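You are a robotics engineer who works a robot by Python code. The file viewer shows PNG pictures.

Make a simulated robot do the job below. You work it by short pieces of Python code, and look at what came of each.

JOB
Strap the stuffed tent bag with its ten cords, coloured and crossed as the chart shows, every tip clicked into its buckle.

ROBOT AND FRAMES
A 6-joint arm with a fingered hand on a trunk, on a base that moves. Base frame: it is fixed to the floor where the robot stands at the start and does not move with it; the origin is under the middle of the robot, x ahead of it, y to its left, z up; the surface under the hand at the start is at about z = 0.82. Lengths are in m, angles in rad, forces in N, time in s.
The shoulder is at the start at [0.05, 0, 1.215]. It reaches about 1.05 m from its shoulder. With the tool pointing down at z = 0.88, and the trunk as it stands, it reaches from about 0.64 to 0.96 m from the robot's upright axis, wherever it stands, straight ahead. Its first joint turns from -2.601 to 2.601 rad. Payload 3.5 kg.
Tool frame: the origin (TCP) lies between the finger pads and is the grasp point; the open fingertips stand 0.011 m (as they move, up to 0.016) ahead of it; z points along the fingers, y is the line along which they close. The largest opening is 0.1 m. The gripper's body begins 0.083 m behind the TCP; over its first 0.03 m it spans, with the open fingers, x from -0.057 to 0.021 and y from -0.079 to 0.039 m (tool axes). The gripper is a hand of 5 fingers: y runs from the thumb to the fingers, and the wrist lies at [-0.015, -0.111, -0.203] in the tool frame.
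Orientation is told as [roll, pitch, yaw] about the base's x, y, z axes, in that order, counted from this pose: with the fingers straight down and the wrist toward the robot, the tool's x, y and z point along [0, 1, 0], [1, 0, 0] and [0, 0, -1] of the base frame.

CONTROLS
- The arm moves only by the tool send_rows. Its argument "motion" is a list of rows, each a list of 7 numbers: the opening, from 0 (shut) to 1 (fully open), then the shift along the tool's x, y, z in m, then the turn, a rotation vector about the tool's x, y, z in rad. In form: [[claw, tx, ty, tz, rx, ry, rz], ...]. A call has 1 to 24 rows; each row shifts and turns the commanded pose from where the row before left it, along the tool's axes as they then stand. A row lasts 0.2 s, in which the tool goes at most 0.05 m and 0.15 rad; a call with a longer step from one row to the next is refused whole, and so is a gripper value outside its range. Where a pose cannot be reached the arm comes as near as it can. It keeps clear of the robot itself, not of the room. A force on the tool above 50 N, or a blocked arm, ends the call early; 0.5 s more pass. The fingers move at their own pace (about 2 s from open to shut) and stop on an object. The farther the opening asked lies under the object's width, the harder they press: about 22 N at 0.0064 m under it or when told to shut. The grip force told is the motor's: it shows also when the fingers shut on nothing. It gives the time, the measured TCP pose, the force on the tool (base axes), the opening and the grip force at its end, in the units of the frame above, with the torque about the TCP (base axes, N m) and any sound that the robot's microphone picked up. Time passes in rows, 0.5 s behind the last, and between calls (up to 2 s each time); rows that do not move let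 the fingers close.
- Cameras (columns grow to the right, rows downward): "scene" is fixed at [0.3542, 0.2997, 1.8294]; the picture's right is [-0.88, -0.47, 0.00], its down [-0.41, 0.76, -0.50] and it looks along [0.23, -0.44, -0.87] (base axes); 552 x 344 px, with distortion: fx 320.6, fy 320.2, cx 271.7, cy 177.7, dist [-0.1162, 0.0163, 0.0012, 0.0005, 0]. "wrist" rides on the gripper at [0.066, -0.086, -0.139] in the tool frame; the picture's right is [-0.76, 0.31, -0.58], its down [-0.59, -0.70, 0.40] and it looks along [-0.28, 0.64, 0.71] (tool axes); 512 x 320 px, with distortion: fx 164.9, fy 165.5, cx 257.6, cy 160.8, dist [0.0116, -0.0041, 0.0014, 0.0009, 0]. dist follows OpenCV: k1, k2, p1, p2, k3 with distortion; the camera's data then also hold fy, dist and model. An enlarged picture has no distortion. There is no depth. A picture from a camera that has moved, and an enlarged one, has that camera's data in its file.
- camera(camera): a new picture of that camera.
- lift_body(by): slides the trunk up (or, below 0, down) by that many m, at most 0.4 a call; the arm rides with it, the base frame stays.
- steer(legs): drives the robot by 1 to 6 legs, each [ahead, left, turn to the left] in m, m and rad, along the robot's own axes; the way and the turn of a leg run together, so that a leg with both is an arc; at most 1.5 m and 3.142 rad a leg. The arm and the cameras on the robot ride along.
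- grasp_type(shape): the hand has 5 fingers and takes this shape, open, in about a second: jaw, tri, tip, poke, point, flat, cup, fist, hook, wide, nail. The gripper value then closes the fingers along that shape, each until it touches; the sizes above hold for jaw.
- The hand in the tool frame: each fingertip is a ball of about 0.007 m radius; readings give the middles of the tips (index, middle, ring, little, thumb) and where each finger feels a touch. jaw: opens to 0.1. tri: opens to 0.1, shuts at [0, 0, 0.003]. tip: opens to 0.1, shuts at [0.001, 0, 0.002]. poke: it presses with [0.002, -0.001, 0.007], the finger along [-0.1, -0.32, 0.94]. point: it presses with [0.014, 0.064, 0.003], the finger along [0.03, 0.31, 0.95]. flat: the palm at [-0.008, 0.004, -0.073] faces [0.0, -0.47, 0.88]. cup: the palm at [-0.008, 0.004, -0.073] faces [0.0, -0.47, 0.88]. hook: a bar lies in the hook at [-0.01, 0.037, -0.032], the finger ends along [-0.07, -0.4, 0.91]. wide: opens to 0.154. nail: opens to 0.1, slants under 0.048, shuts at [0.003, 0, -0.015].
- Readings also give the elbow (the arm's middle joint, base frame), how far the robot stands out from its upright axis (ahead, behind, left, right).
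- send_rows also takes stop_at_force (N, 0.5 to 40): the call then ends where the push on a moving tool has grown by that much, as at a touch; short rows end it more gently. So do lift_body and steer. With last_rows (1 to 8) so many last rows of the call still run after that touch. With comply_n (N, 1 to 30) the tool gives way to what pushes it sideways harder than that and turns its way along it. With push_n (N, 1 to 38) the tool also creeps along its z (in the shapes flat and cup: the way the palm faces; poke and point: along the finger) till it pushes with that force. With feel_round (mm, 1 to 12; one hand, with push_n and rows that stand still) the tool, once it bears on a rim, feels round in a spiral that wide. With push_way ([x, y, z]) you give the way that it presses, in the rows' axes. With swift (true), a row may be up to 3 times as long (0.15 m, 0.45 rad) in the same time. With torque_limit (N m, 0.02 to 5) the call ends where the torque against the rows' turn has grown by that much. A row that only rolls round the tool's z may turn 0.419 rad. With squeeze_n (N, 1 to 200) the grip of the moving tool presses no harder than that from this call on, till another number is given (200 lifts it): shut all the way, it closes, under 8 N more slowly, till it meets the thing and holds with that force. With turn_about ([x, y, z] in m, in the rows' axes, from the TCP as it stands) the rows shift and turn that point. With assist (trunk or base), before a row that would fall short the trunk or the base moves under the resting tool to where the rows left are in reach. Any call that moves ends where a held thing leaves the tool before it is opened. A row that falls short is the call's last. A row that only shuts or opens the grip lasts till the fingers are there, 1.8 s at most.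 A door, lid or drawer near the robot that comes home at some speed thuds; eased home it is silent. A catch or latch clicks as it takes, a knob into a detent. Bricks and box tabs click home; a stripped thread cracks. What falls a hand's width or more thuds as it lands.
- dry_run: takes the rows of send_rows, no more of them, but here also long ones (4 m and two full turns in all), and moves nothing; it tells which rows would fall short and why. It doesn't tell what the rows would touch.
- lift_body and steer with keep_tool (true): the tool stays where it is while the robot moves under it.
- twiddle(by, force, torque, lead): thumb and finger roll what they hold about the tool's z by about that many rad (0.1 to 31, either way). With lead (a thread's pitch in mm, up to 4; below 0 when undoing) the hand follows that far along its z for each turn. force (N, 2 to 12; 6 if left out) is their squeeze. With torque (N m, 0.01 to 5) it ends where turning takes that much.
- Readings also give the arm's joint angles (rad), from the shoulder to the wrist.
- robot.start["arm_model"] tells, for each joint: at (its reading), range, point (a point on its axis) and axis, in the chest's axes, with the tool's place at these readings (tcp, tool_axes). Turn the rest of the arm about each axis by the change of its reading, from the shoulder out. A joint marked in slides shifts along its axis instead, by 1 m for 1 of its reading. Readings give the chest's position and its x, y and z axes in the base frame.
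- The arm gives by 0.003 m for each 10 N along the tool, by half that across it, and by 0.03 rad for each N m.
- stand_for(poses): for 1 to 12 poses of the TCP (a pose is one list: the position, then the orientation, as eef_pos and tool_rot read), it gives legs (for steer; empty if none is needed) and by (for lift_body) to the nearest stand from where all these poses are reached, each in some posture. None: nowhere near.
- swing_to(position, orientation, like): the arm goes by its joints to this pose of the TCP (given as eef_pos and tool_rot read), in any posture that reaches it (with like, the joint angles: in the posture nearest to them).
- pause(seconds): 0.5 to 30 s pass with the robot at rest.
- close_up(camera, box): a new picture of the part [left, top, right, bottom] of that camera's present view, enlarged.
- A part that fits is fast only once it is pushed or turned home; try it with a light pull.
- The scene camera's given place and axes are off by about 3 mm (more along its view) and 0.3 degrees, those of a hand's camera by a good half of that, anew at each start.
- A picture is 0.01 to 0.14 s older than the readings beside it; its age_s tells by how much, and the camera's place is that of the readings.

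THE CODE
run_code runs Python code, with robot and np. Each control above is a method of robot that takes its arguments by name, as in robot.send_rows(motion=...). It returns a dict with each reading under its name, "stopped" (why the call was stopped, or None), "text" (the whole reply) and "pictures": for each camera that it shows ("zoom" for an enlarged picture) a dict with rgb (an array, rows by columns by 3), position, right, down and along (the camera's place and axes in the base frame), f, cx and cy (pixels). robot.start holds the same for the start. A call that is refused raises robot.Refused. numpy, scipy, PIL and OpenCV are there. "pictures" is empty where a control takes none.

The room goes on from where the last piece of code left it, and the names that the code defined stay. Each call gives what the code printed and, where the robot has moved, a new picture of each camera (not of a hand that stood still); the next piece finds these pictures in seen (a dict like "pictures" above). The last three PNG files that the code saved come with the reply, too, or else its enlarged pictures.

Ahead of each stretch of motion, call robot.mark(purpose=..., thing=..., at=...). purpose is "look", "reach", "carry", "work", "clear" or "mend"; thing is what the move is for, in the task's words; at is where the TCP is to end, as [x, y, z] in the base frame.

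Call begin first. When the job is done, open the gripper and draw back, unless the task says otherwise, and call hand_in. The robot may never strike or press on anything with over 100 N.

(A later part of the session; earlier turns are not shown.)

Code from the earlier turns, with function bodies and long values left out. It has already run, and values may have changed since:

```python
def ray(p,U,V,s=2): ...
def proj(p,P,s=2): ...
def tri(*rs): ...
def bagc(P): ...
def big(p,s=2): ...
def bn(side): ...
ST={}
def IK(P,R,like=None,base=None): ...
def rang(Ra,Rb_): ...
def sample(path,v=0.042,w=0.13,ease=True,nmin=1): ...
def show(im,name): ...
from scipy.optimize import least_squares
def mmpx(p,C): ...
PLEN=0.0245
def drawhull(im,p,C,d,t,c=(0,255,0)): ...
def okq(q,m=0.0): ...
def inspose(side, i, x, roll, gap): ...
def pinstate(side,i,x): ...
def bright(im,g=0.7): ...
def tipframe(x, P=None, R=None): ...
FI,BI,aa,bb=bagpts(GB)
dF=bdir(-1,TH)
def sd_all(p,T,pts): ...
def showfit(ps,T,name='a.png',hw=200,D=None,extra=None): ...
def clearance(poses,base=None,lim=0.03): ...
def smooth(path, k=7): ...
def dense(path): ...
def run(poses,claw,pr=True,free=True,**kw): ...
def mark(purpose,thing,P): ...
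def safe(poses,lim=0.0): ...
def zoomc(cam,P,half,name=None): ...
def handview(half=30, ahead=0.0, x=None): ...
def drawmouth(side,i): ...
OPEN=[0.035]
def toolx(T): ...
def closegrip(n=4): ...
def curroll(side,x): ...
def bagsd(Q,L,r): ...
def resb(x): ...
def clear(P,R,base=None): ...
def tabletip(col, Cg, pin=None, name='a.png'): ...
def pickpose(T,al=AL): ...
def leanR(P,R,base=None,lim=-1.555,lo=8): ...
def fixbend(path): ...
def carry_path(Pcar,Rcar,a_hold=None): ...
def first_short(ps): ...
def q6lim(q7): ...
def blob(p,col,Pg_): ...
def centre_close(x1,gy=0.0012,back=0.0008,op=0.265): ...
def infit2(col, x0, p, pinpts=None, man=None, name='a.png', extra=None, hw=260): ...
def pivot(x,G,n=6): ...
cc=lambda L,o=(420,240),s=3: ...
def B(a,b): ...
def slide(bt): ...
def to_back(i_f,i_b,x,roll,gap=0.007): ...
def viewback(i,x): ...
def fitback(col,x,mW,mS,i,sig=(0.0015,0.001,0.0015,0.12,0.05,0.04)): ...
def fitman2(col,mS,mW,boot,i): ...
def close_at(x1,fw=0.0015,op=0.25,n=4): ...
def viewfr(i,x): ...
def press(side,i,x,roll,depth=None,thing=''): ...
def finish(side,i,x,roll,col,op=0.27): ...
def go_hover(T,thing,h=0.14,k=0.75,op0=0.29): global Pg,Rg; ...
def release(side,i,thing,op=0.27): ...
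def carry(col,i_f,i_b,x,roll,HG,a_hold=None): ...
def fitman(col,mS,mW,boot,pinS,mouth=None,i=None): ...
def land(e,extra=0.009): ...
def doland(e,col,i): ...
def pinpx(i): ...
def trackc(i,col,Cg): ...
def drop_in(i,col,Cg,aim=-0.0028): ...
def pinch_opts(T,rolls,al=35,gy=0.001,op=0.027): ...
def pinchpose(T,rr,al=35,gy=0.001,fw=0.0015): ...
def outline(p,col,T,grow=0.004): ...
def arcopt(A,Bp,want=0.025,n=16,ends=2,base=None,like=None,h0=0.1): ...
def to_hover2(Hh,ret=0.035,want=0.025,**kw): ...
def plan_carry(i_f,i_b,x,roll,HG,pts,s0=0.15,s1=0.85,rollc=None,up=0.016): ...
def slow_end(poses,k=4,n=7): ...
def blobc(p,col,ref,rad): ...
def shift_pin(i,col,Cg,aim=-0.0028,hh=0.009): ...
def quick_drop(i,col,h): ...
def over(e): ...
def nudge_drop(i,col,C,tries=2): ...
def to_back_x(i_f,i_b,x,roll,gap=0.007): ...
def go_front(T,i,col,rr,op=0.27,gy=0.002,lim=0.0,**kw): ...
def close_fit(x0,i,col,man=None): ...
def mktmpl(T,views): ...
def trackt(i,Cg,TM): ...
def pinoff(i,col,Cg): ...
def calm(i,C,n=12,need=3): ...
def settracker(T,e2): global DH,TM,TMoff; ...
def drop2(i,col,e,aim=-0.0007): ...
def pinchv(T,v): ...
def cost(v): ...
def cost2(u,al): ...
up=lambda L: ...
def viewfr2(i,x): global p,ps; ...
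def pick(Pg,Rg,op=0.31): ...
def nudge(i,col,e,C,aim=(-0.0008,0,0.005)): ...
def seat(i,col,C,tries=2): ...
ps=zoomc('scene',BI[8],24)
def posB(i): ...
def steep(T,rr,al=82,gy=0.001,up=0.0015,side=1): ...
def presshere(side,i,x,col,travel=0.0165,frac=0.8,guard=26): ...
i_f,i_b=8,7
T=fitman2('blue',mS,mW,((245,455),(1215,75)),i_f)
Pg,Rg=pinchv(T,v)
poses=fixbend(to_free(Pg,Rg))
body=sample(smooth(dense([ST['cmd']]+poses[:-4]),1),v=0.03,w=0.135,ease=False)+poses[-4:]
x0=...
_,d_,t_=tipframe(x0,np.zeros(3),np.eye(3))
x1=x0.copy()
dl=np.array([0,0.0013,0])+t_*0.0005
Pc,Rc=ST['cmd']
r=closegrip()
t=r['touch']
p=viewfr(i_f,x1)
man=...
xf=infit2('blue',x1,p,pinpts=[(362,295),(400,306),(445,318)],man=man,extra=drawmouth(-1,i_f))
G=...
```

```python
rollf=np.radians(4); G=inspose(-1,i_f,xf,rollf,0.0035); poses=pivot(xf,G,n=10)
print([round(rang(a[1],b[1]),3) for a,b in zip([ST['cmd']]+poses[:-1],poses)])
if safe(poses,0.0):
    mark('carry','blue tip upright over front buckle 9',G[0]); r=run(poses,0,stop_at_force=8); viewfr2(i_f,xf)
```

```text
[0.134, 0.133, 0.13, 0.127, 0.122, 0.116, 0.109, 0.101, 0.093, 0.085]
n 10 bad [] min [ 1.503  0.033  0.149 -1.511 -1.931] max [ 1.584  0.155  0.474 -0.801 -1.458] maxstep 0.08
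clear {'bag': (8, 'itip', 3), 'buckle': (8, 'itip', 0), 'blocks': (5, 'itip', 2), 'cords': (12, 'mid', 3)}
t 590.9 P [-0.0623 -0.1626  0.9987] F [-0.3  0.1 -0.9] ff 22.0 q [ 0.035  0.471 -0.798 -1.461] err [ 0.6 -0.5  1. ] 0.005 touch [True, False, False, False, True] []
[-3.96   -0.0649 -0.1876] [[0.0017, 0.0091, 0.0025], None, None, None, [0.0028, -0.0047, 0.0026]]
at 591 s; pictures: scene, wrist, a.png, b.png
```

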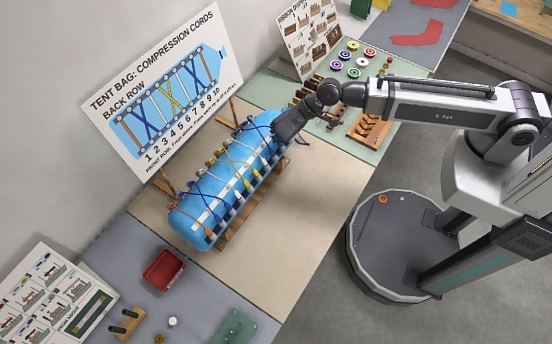

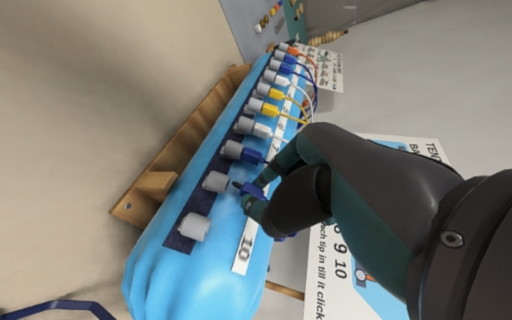

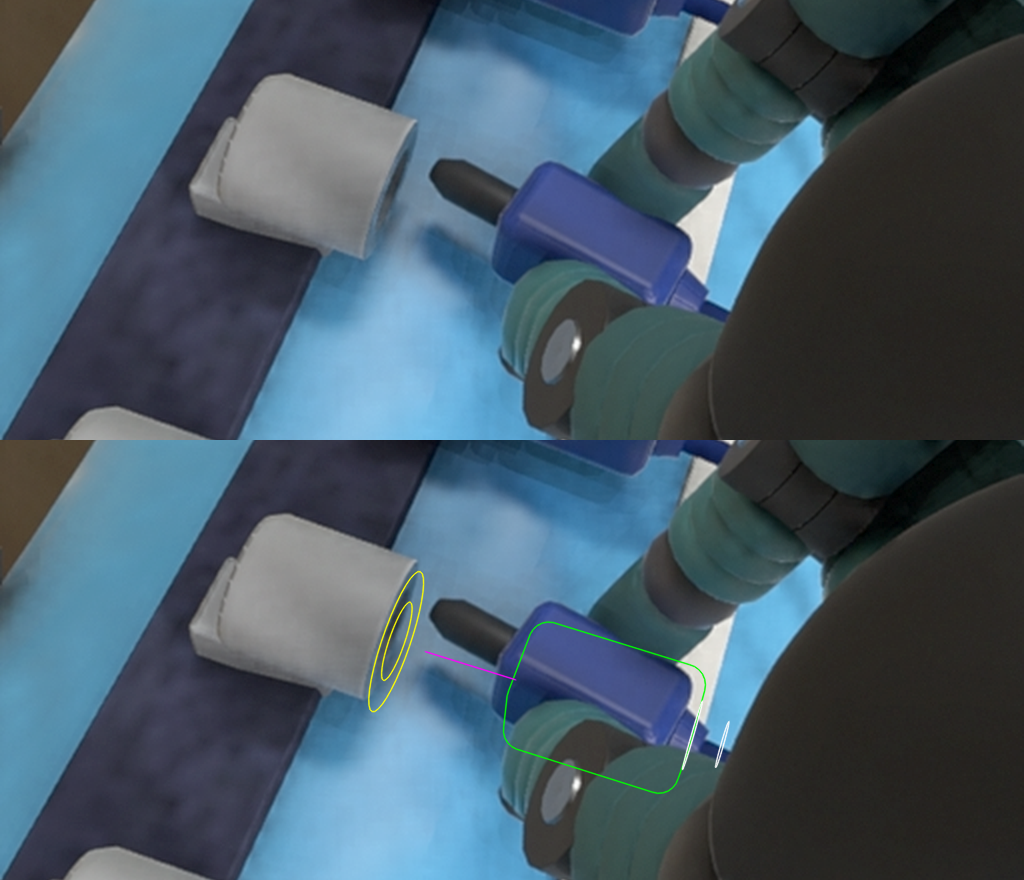

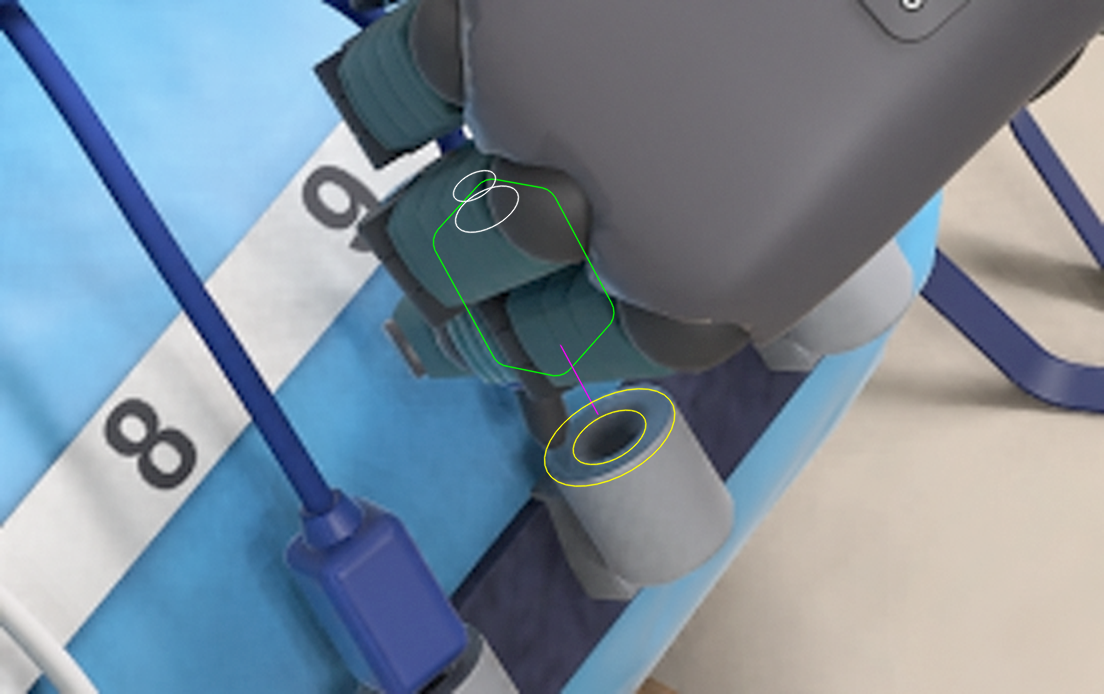

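```python
Pe,e1=tri(ray(ps,556,444),ray(p,432,272)); Pm,e2_=tri(ray(ps,610,436),ray(p,391,288)); FM=np.array([dF,bn(-1),bb]).T
print('pin',((Pe-FI[i_f])@FM*1000).round(1),e1,'mouth',((Pm-FI[i_f])@FM*1000).round(1),e2_)
man=np.array([(u,v+100) for u,v in[(492,255),(497,225),(512,200),(535,170),(550,161),(585,177),(640,207),(680,230),(692,245),(688,268),(493,270),(503,283)]],float)
def fit3(x0,p,man,Pe,pinpts):
    t=ST['r']['touch']; ti,tt=np.array(t[0]),np.array(t[4]); m=(ti+tt)/2
    def res(x):
        T=tipframe(x); mm=mmpx(p,T[0]); s1,s2=sd_all(p,T,man); out=list(s1*mm/0.00035)
        c,d,tn=tipframe(x,np.zeros(3),np.eye(3)); sn=np.cross(d,tn); L=(ti-tt)/np.linalg.norm(ti-tt)
        out+=[(c-m)@sn/0.0005,(L@d)/0.15,(L@tn)/0.1,(c-m)@tn/0.002]+list((T[0]+T[1]*PLEN-Pe)/0.0008)
        e=proj(p,T[0]+T[1]*PLEN); b=proj(p,T[0]+T[1]*0.012); n=np.array([-(e-b)[1],(e-b)[0]]); n/=np.linalg.norm(n)
        out+=[(np.array(q)-e)@n*mm/0.00012 for q in pinpts]
        return np.r_[out,(x-x0)/np.array([0.005]*3+[0.3]*3)]
    s=least_squares(res,x0,x_scale=[0.001]*3+[0.05]*3,loss='soft_l1',f_scale=2); x=s.x
    print('rms',np.sqrt(np.mean(s.fun**2)).round(2),(x[:3]*1000).round(1),np.degrees(x[3:]).round(1)); return x
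xf2=fit3(xf,p,man,Pe,[(436,272),(470,288),(505,305),(690,395)])
print(pinstate(-1,i_f,xf2),tipframe(xf2)[1]@FM,np.degrees(curroll(-1,xf2)))
showfit([p,ps],tipframe(xf2),'a.png',hw=260,extra=drawmouth(-1,i_f))
```

```text
pin [-3.  -2.9  6.3] [0.0008, 0.0008] mouth [0.4 0.9 0.6] [0.0009, 0.0009]
rms 1.27 [3.6 3.1 1.8] [148.1  -8.6   3.6]
[-2.5193 -2.323   6.7572] [ 0.9788 -0.0667  0.1936] 8.851660446246724
at 591 s; pictures: a.png
```

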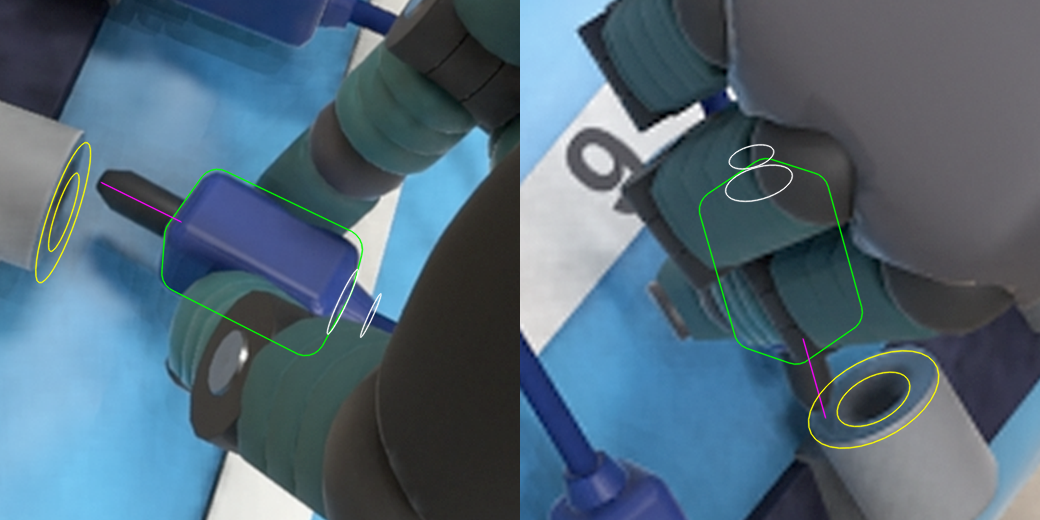

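```python
xf=xf2.copy(); xf[:3]+=ST['R'].T@(FM@np.array([-0.0006,-0.0011,-0.001])); rollf=np.radians(8)
G=inspose(-1,i_f,xf,rollf,0.002); poses=pivot(xf,G,n=4)
if safe(poses,0.0):
    mark('carry','blue tip upright over front buckle 9',G[0]); r=run(poses,0,stop_at_force=8); viewfr2(i_f,xf); print(r['fingertips'][0],r['fingertips'][4])
```

```text
n 4 bad [] min [ 1.518  0.039  0.351 -0.987 -1.467] max [ 1.547  0.06   0.437 -0.857 -1.461] maxstep 0.05
clear {'bag': (12, 'itip', 3), 'buckle': (20, 'itip', 3), 'blocks': (15, 'imid', 3), 'cords': (17, 'imid', 3)}
t 592.3 P [-0.0644 -0.1619  0.9993] F [-0.6 -0.3  0.6] ff 22.4 q [ 0.061  0.34  -0.984 -1.457] err [-0.2  0.8  0.5] 0.007 touch [True, False, False, False, True] []
[-2.1209  0.209   0.2917] [[0.0015, 0.0089, 0.0026], None, None, None, [0.0014, -0.0052, 0.002]]
[0.0005, 0.0134, 0.0039] [0.0023, -0.0088, 0.0023]
at 593 s; pictures: scene, wrist, a.png, b.png
```

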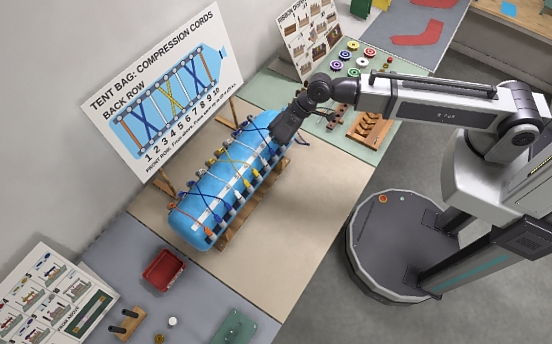

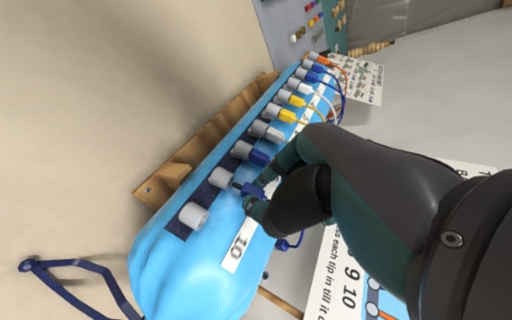

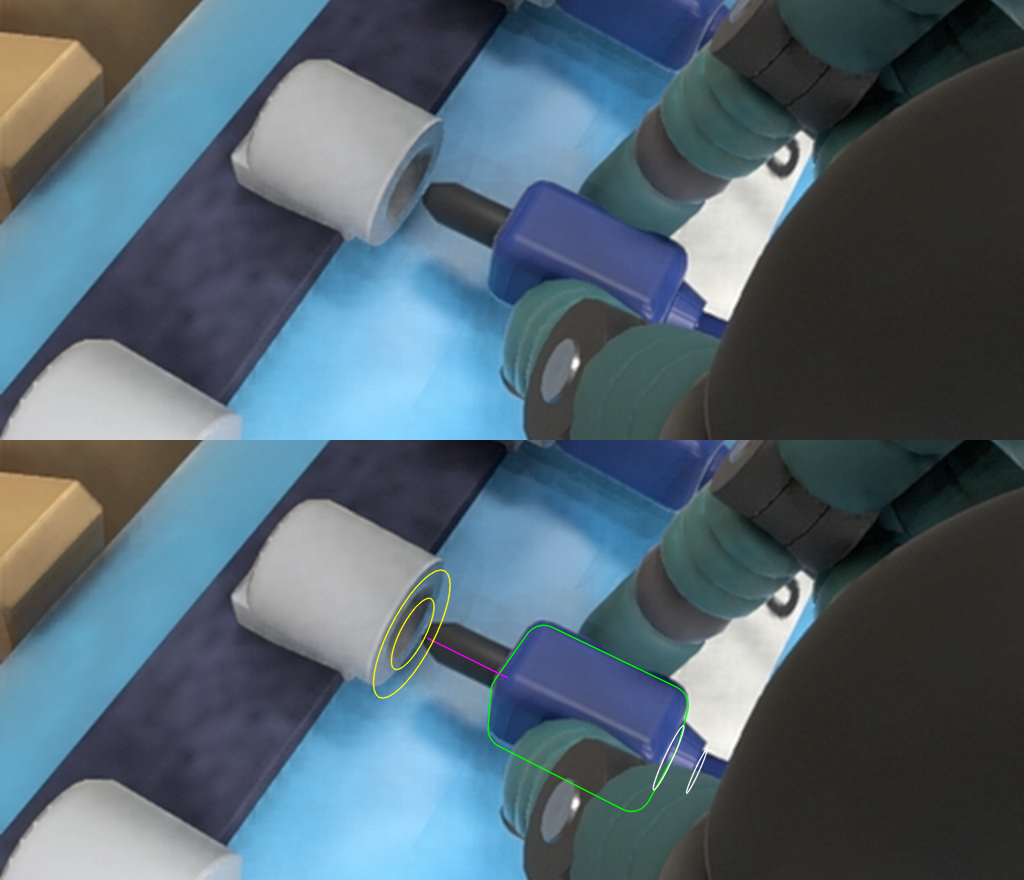

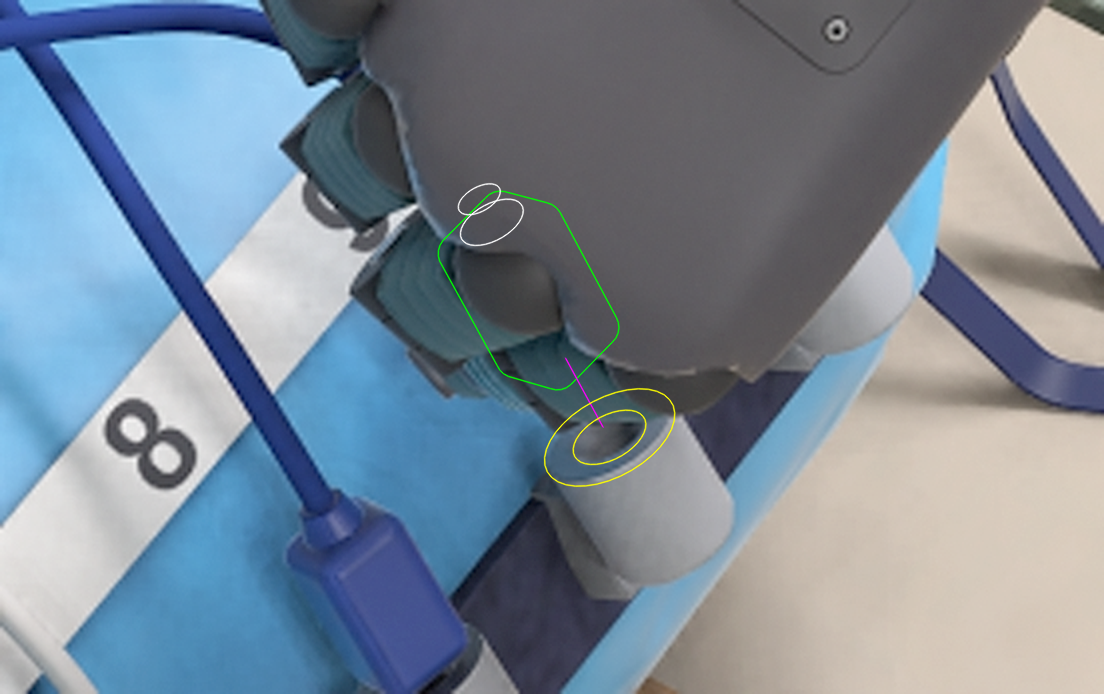

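```python
xf[:3]+=ST['R'].T@(FM@np.array([-0.0005,-0.0003,-0.0004]))
ok=finish(-1,i_f,xf,rollf,'blue',op=0.28); print(ok,ST['r']['fingertips'][0],ST['r']['fingertips'][4])
p=viewfr(i_f,xf)
```

```text
clear {'bag': (8, 'itip', 0), 'buckle': (4, 'itip', 0)}
t 594.6 P [-0.0747 -0.16    0.9814] F [2.27 8.07 7.27] ff 21.3 q [ 0.052  0.363 -0.951 -1.475] err [1.3 2.1 2.4] 0.007 touch [True, False, False, False, True] []
pin [17.9  0.3  2.4] F [-7.   2.4  8.3]
False [0.0006, 0.0097, 0.003] [-0.01, -0.0016, -0.0021]
at 595 s; pictures: scene, wrist, a.png
```

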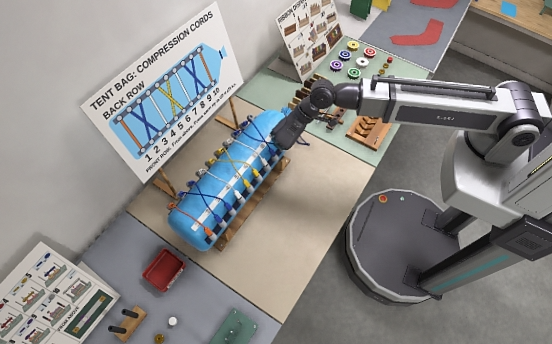

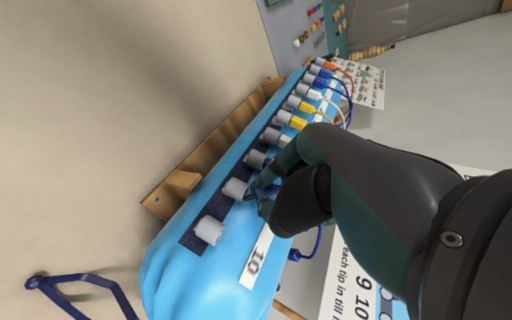

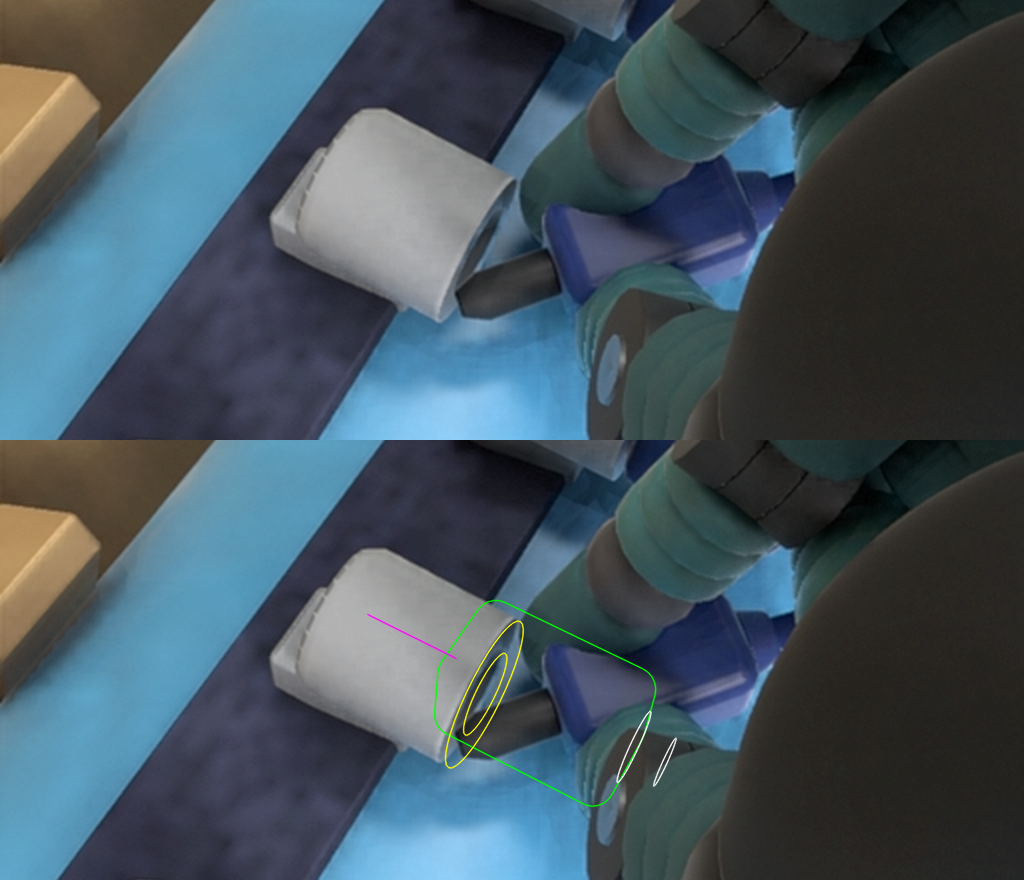

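```python
print(ST['r']['touch'],ST['r']['fingertips'],ST['r']['gripper_width'])
p=handview(30,0,xf); show(bright(big(p),0.7),'a.png')
ps=zoomc('scene',FI[i_f]-dF*0.015,14); im=bright(big(ps),0.7); drawmouth(-1,i_f)(im,ps); show(im,'b.png')
```

```text
[[0.0011, 0.0102, 0.0008], None, None, None, [-0.0086, 0.0003, -0.0018]] [[0.0006, 0.0097, 0.003], [-0.008, -0.0164, -0.0494], [-0.0218, -0.0193, -0.0542], [-0.0325, -0.0172, -0.0617], [-0.01, -0.0016, -0.0021]] 0.0041
at 595 s; pictures: a.png, b.png
```

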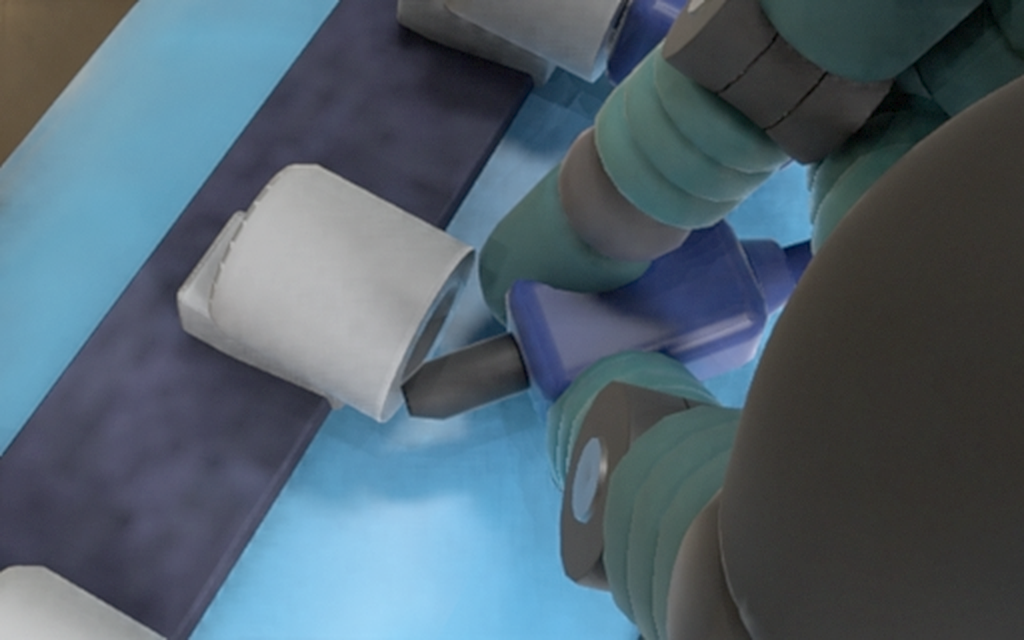

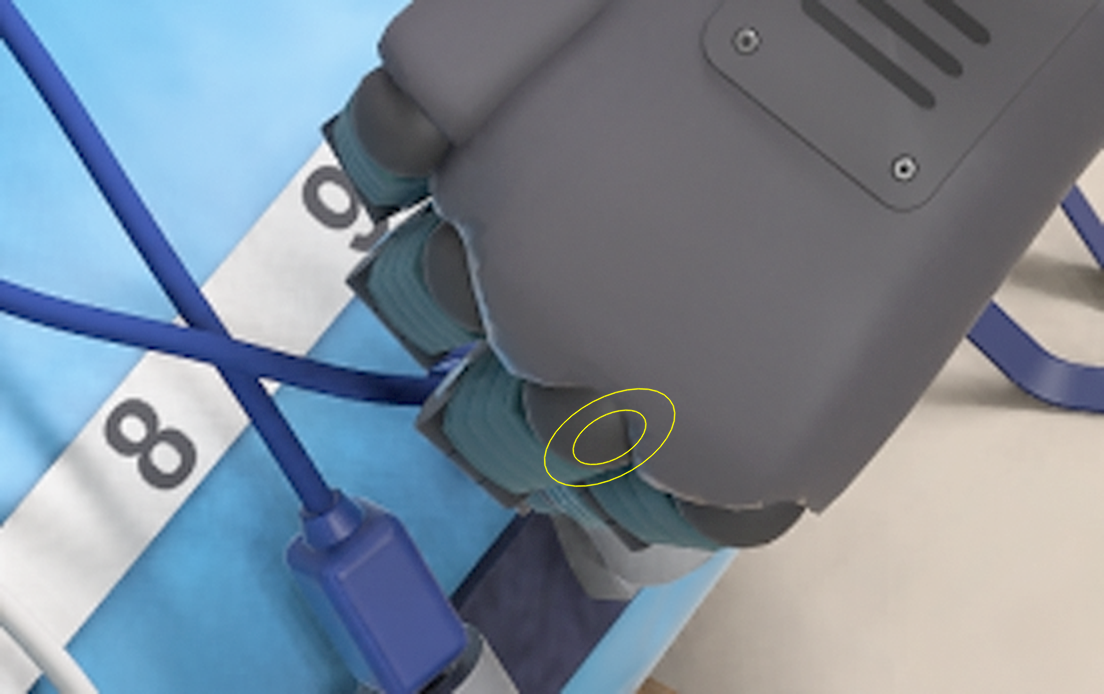

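```python
P0,Rc=ST['cmd']; mark('mend','blue tip that slid onto the rim of front buckle 9',P0-dF*0.021)
r=run([(P0-dF*s,Rc) for s in(0.004,0.009,0.014,0.019,0.021,0.021)],0,free=False); print(r['fingertips'][0],r['fingertips'][4]); viewfr2(i_f,xf)
```

```text
t 596.1 P [-0.0655 -0.1625  0.9969] F [ 0.  -0.4 -0.2] ff 21.7 q [ 0.061  0.358 -0.986 -1.471] err [-0.2 -0.2 -0.3] 0.006 touch [True, False, False, False, True] []
[0.0014, 0.0059, 0.0017] [-0.011, -0.0042, -0.0025]
[-0.1475  0.1402 -0.2596] [[0.0005, 0.0071, 0.0022], None, None, None, [-0.0107, -0.0017, -0.0009]]
at 597 s; pictures: scene, wrist, a.png, b.png
```

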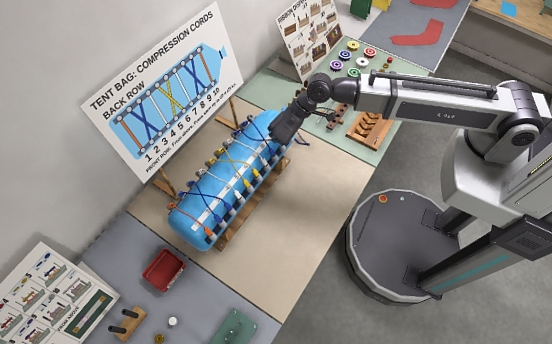

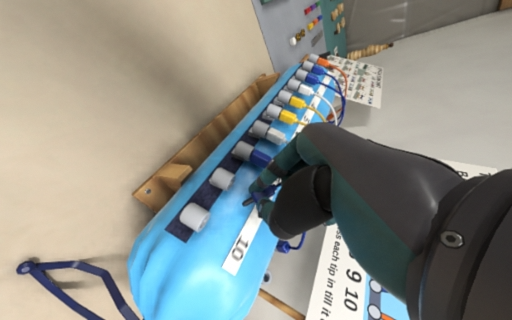

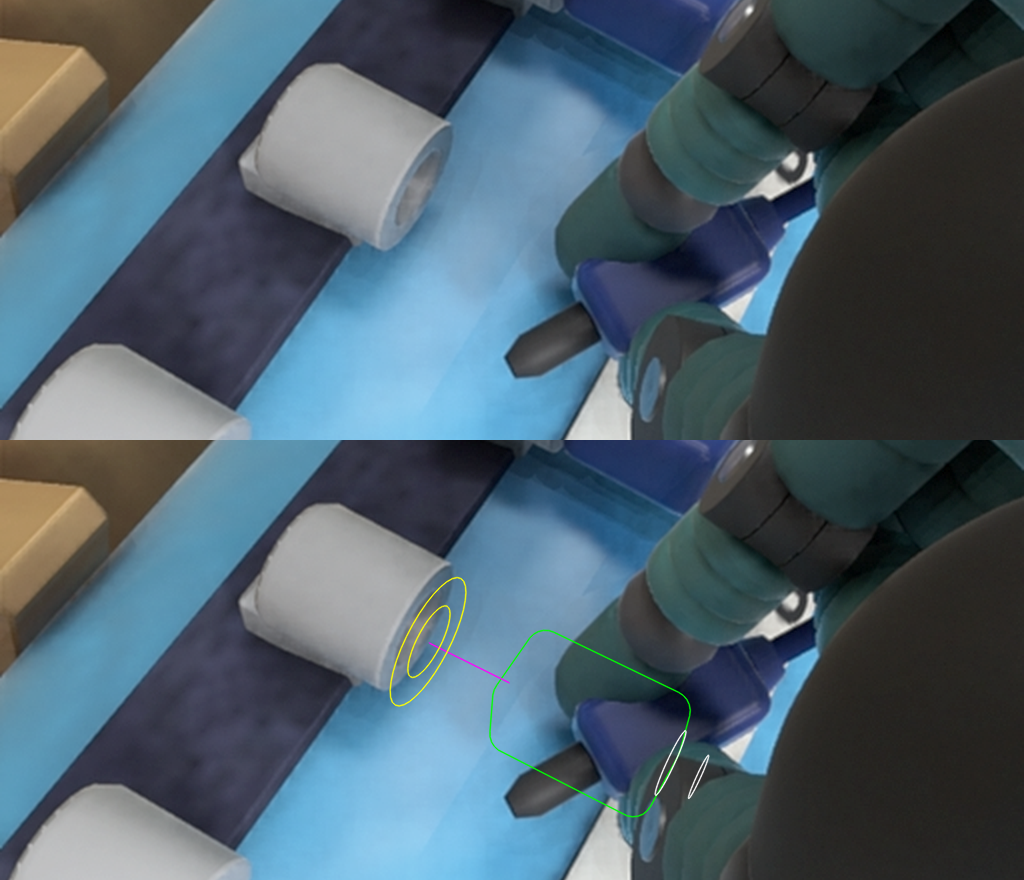

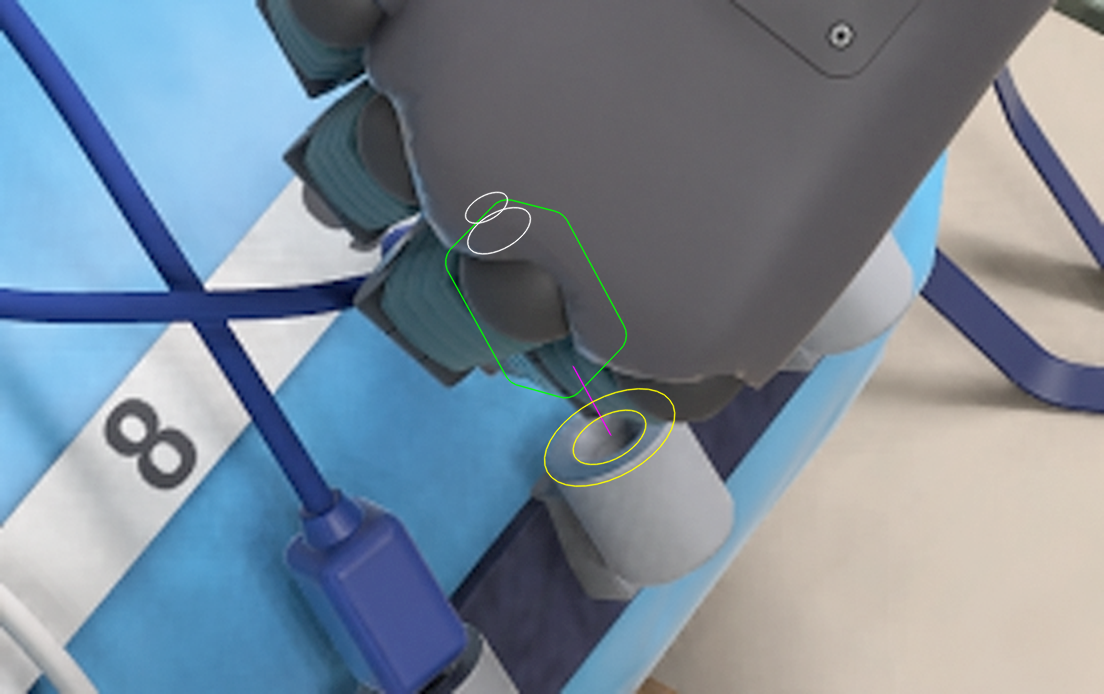

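```python
r=run([ST['cmd']]*4,0,free=False,squeeze_n=4); print(r['fingertips'][0],r['fingertips'][4],r['gripper_width']); viewfr2(i_f,xf)
```

```text
t 598.0 P [-0.0658 -0.1622  0.9968] F [-0.2   0.14  0.09] ff 4.1 q [ 0.061  0.356 -0.986 -1.471] err [-0.5  0.1 -0.4] 0.006 touch [True, False, False, False, True] []
[0.0012, 0.012, 0.0027] [-0.0025, -0.0081, 0.0014] 0.0088
[0.1032 0.3744 0.0093] [[0.0011, 0.0097, 0.0029], None, None, None, [-0.0013, -0.0041, 0.001]]
at 598 s; pictures: scene, wrist, a.png, b.png
```

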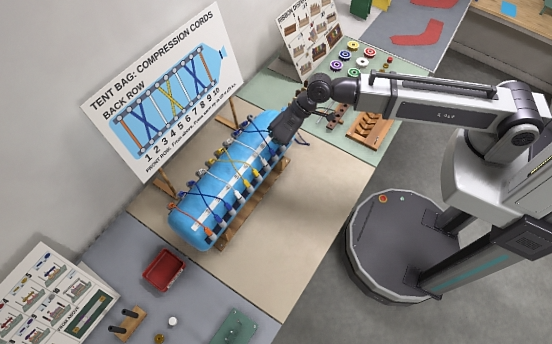

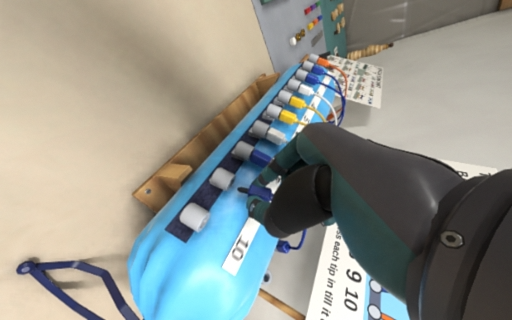

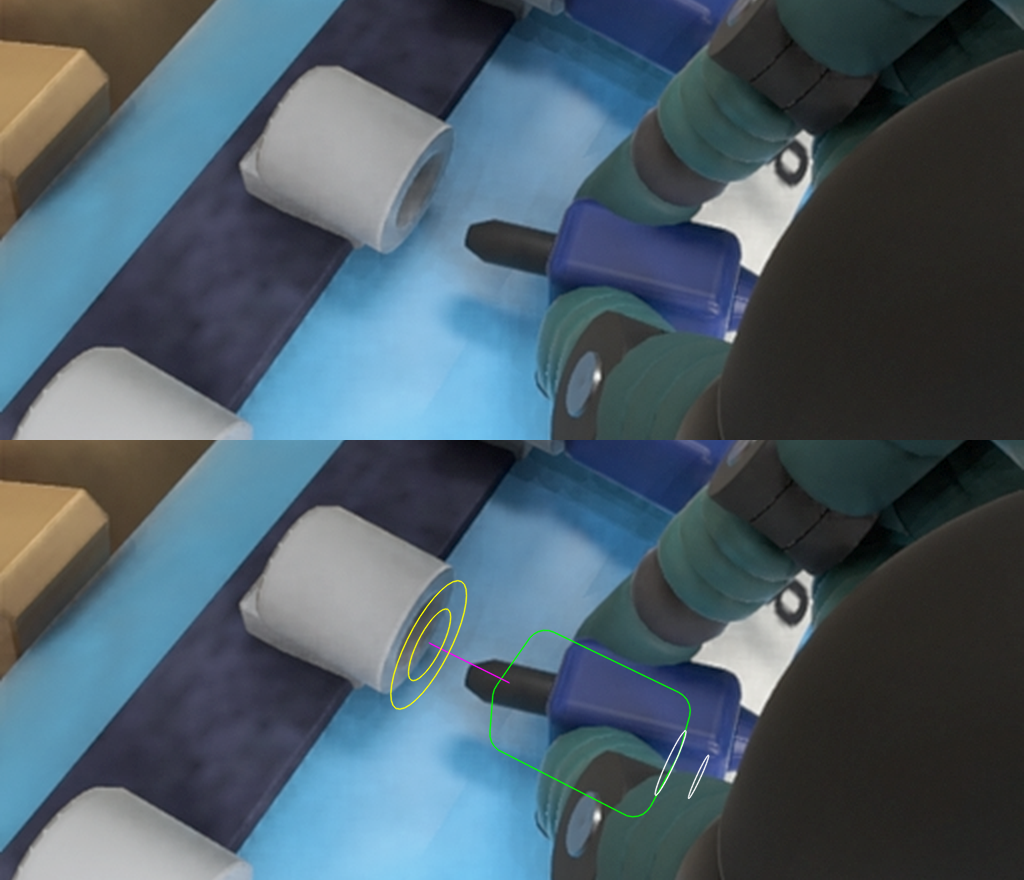

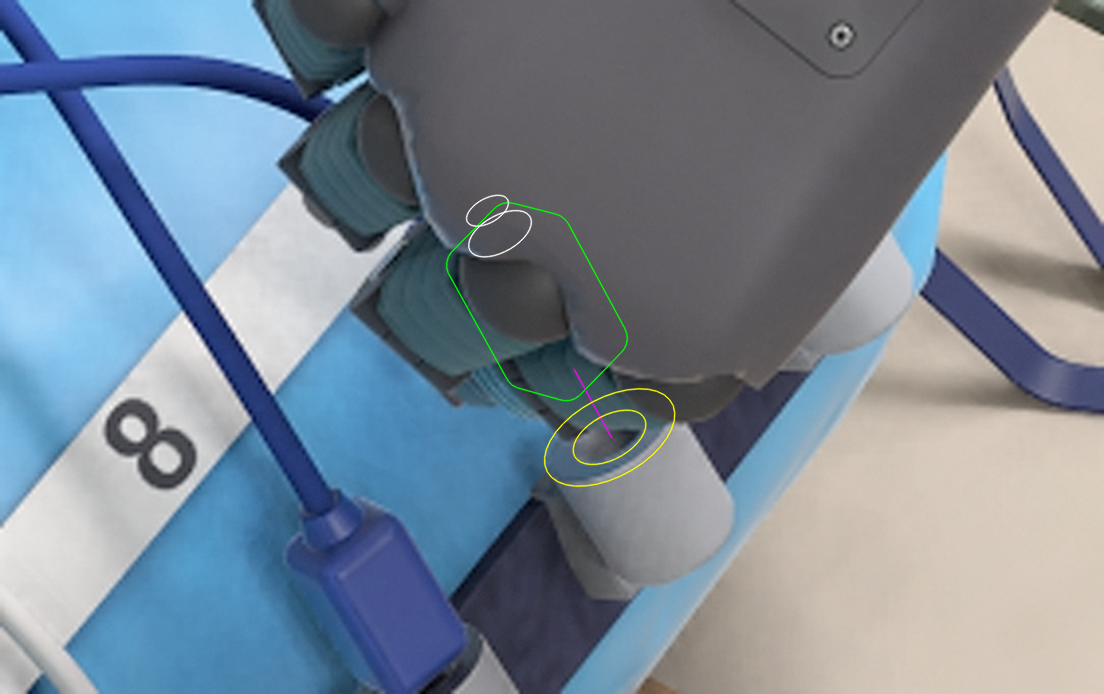

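```python
man=[(u,v+100) for u,v in[(550,262),(555,235),(565,210),(580,199),(705,225),(732,232),(741,248),(740,280),(735,320),(549,290)]]
x1=np.array([-0.004,0.003,-0.002,np.radians(148),np.radians(10),0])
xg=infit2('blue',x1,p,pinpts=[(470,342),(510,347),(550,353)],man=man,extra=drawmouth(-1,i_f))
print(pinstate(-1,i_f,xg),tipframe(xg)[1]@FM,np.degrees(curroll(-1,xg)))
c,d,t=tipframe(xg,np.zeros(3),np.eye(3)); sn=np.cross(d,t)
for nm,k in(('index',0),('thumb',4)):
    print(nm,((np.array(ST['r']['fingertips'][k])-c)@np.array([d,t,sn]).T*1000).round(1),((np.array(ST['r']['touch'][k])-c)@np.array([d,t,sn]).T*1000).round(1))
pz=handview(24,0.004,xg); im=bright(big(pz),0.7); drawhull(im,pz,*tipframe(xg)); show(im,'b.png')
```

```text
rms 1.55 in hand [-2.1  3.8 -3.5] [150.6   9.8   2.1] pin [18.9 -0.4  8.3]
[-7.4602  4.7823 -4.4942] [ 0.9474  0.069  -0.3126] 6.478374213126862
index [ 4.5 -3.4  9.2] [ 4.9 -3.7  7. ]
thumb [  4.1  -4.8 -11.2] [ 4.2 -3.8 -7.1]
at 598 s; pictures: a.png, b.png
```

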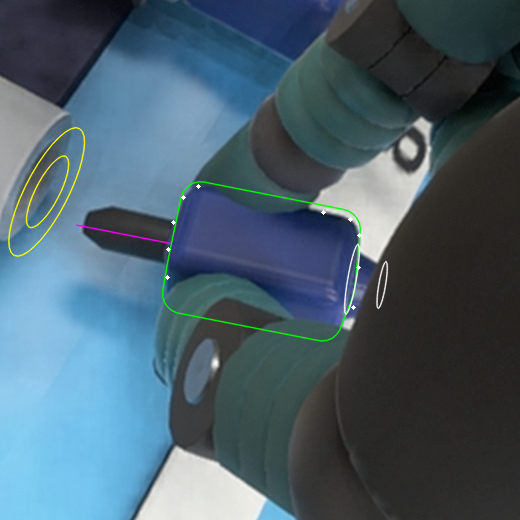

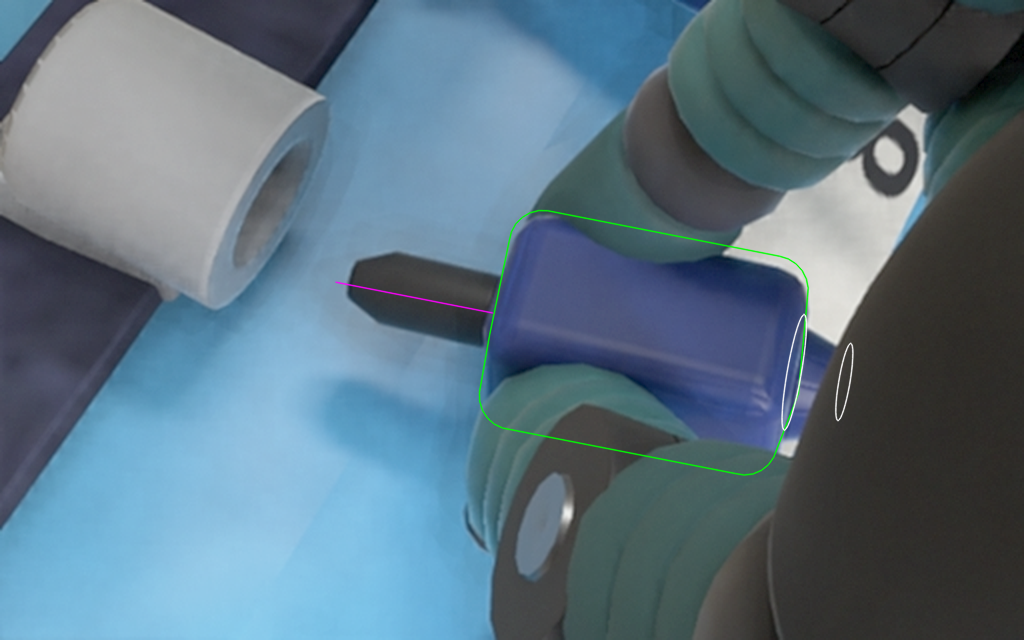

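```python
xg[:3]+=np.array([-0.375,0.489,0.79])*0.001
rollf=np.radians(3); G=inspose(-1,i_f,xg,rollf,0.005); poses=pivot(xg,G,n=5)
if safe(poses,0.0):
    mark('mend','blue tip over front buckle 9',G[0]); r=run(poses+[poses[-1]],0,stop_at_force=6,squeeze_n=14); viewfr2(i_f,xg); print(r['fingertips'][0],r['fingertips'][4])
```

```text
n 5 bad [] min [ 1.462  0.022  0.421 -0.928 -1.61 ] max [ 1.528  0.05   0.708 -0.756 -1.484] maxstep 0.08
clear {'bag': (8, 'itip', 1), 'buckle': (16, 'ttip', 4), 'blocks': (14, 'imid', 1), 'cords': (16, 'imid', 1)}
t 599.7 P [-0.0653 -0.1646  0.993 ] F [ 0.5  0.6 -0.3] ff 13.6 q [ 0.024  0.712 -0.756 -1.618] err [-0.6  0.1 -0.5] 0.007 touch [True, False, False, False, True] []
[-4.7084  0.096  -0.0172] [[0.0, 0.0046, 0.0027], None, None, None, [-0.0105, -0.0059, 0.0026]]
[0.0026, 0.0027, 0.0007] [-0.0123, -0.007, 0.0015]
at 600 s; pictures: scene, wrist, a.png, b.png
```

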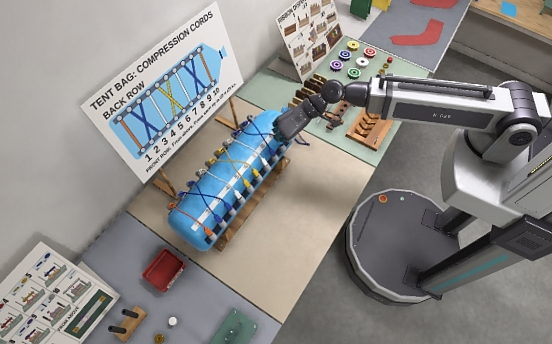

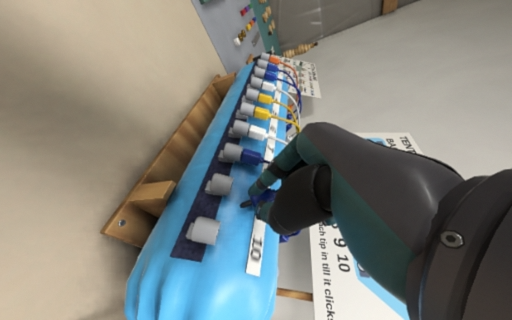

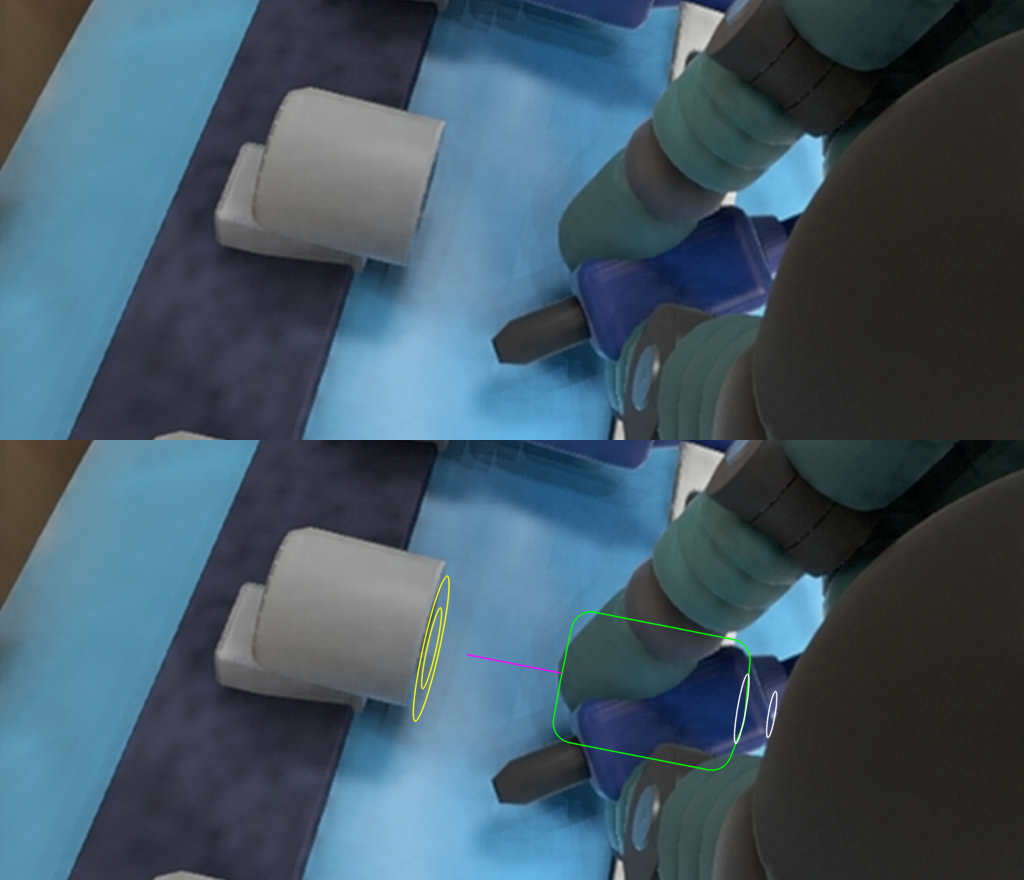

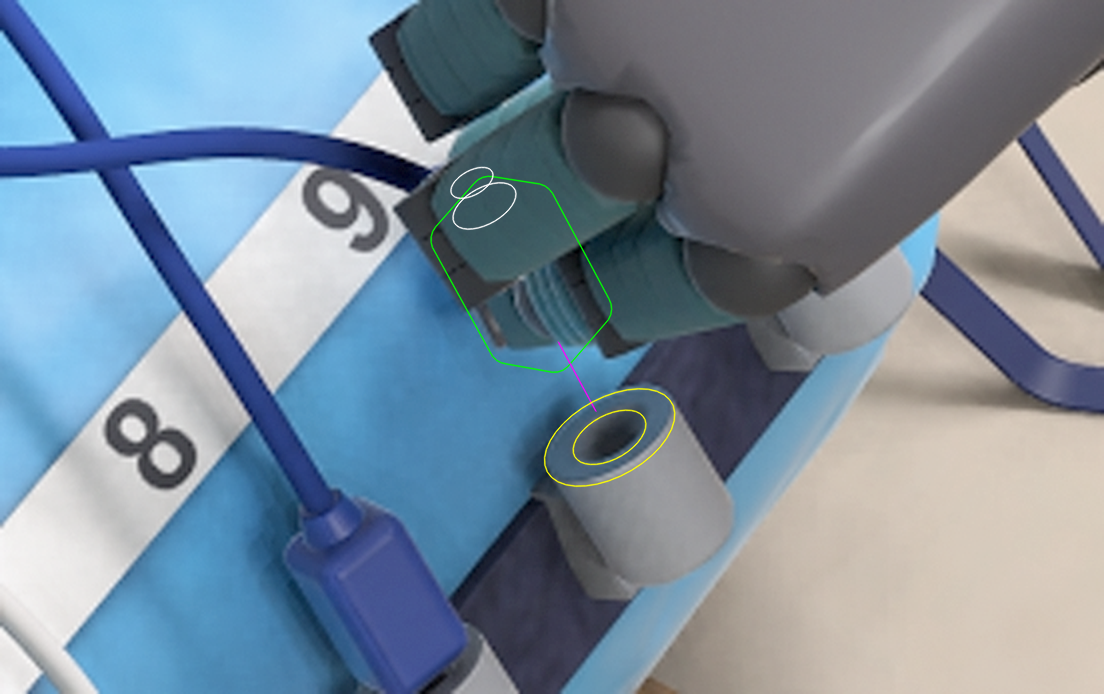

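```python
r=run([ST['cmd']]*4,0,free=False,squeeze_n=3.5); print(r['fingertips'][0],r['fingertips'][4],r['gripper_width']); viewfr2(i_f,xg)
```

```text
t 601.2 P [-0.0653 -0.1646  0.9931] F [-0.07  0.2  -0.13] ff 3.3 q [ 0.024  0.71  -0.757 -1.618] err [-0.4  0.  -0.2] 0.005 touch [True, False, False, False, True] []
[0.0018, 0.0051, 0.0012] [-0.0095, -0.0091, 0.0028] 0.0
[-4.3504  0.243  -0.0722] [[0.001, 0.0035, 0.0006], None, None, None, [-0.0082, -0.0067, 0.0023]]
at 602 s; pictures: scene, wrist, a.png, b.png
```

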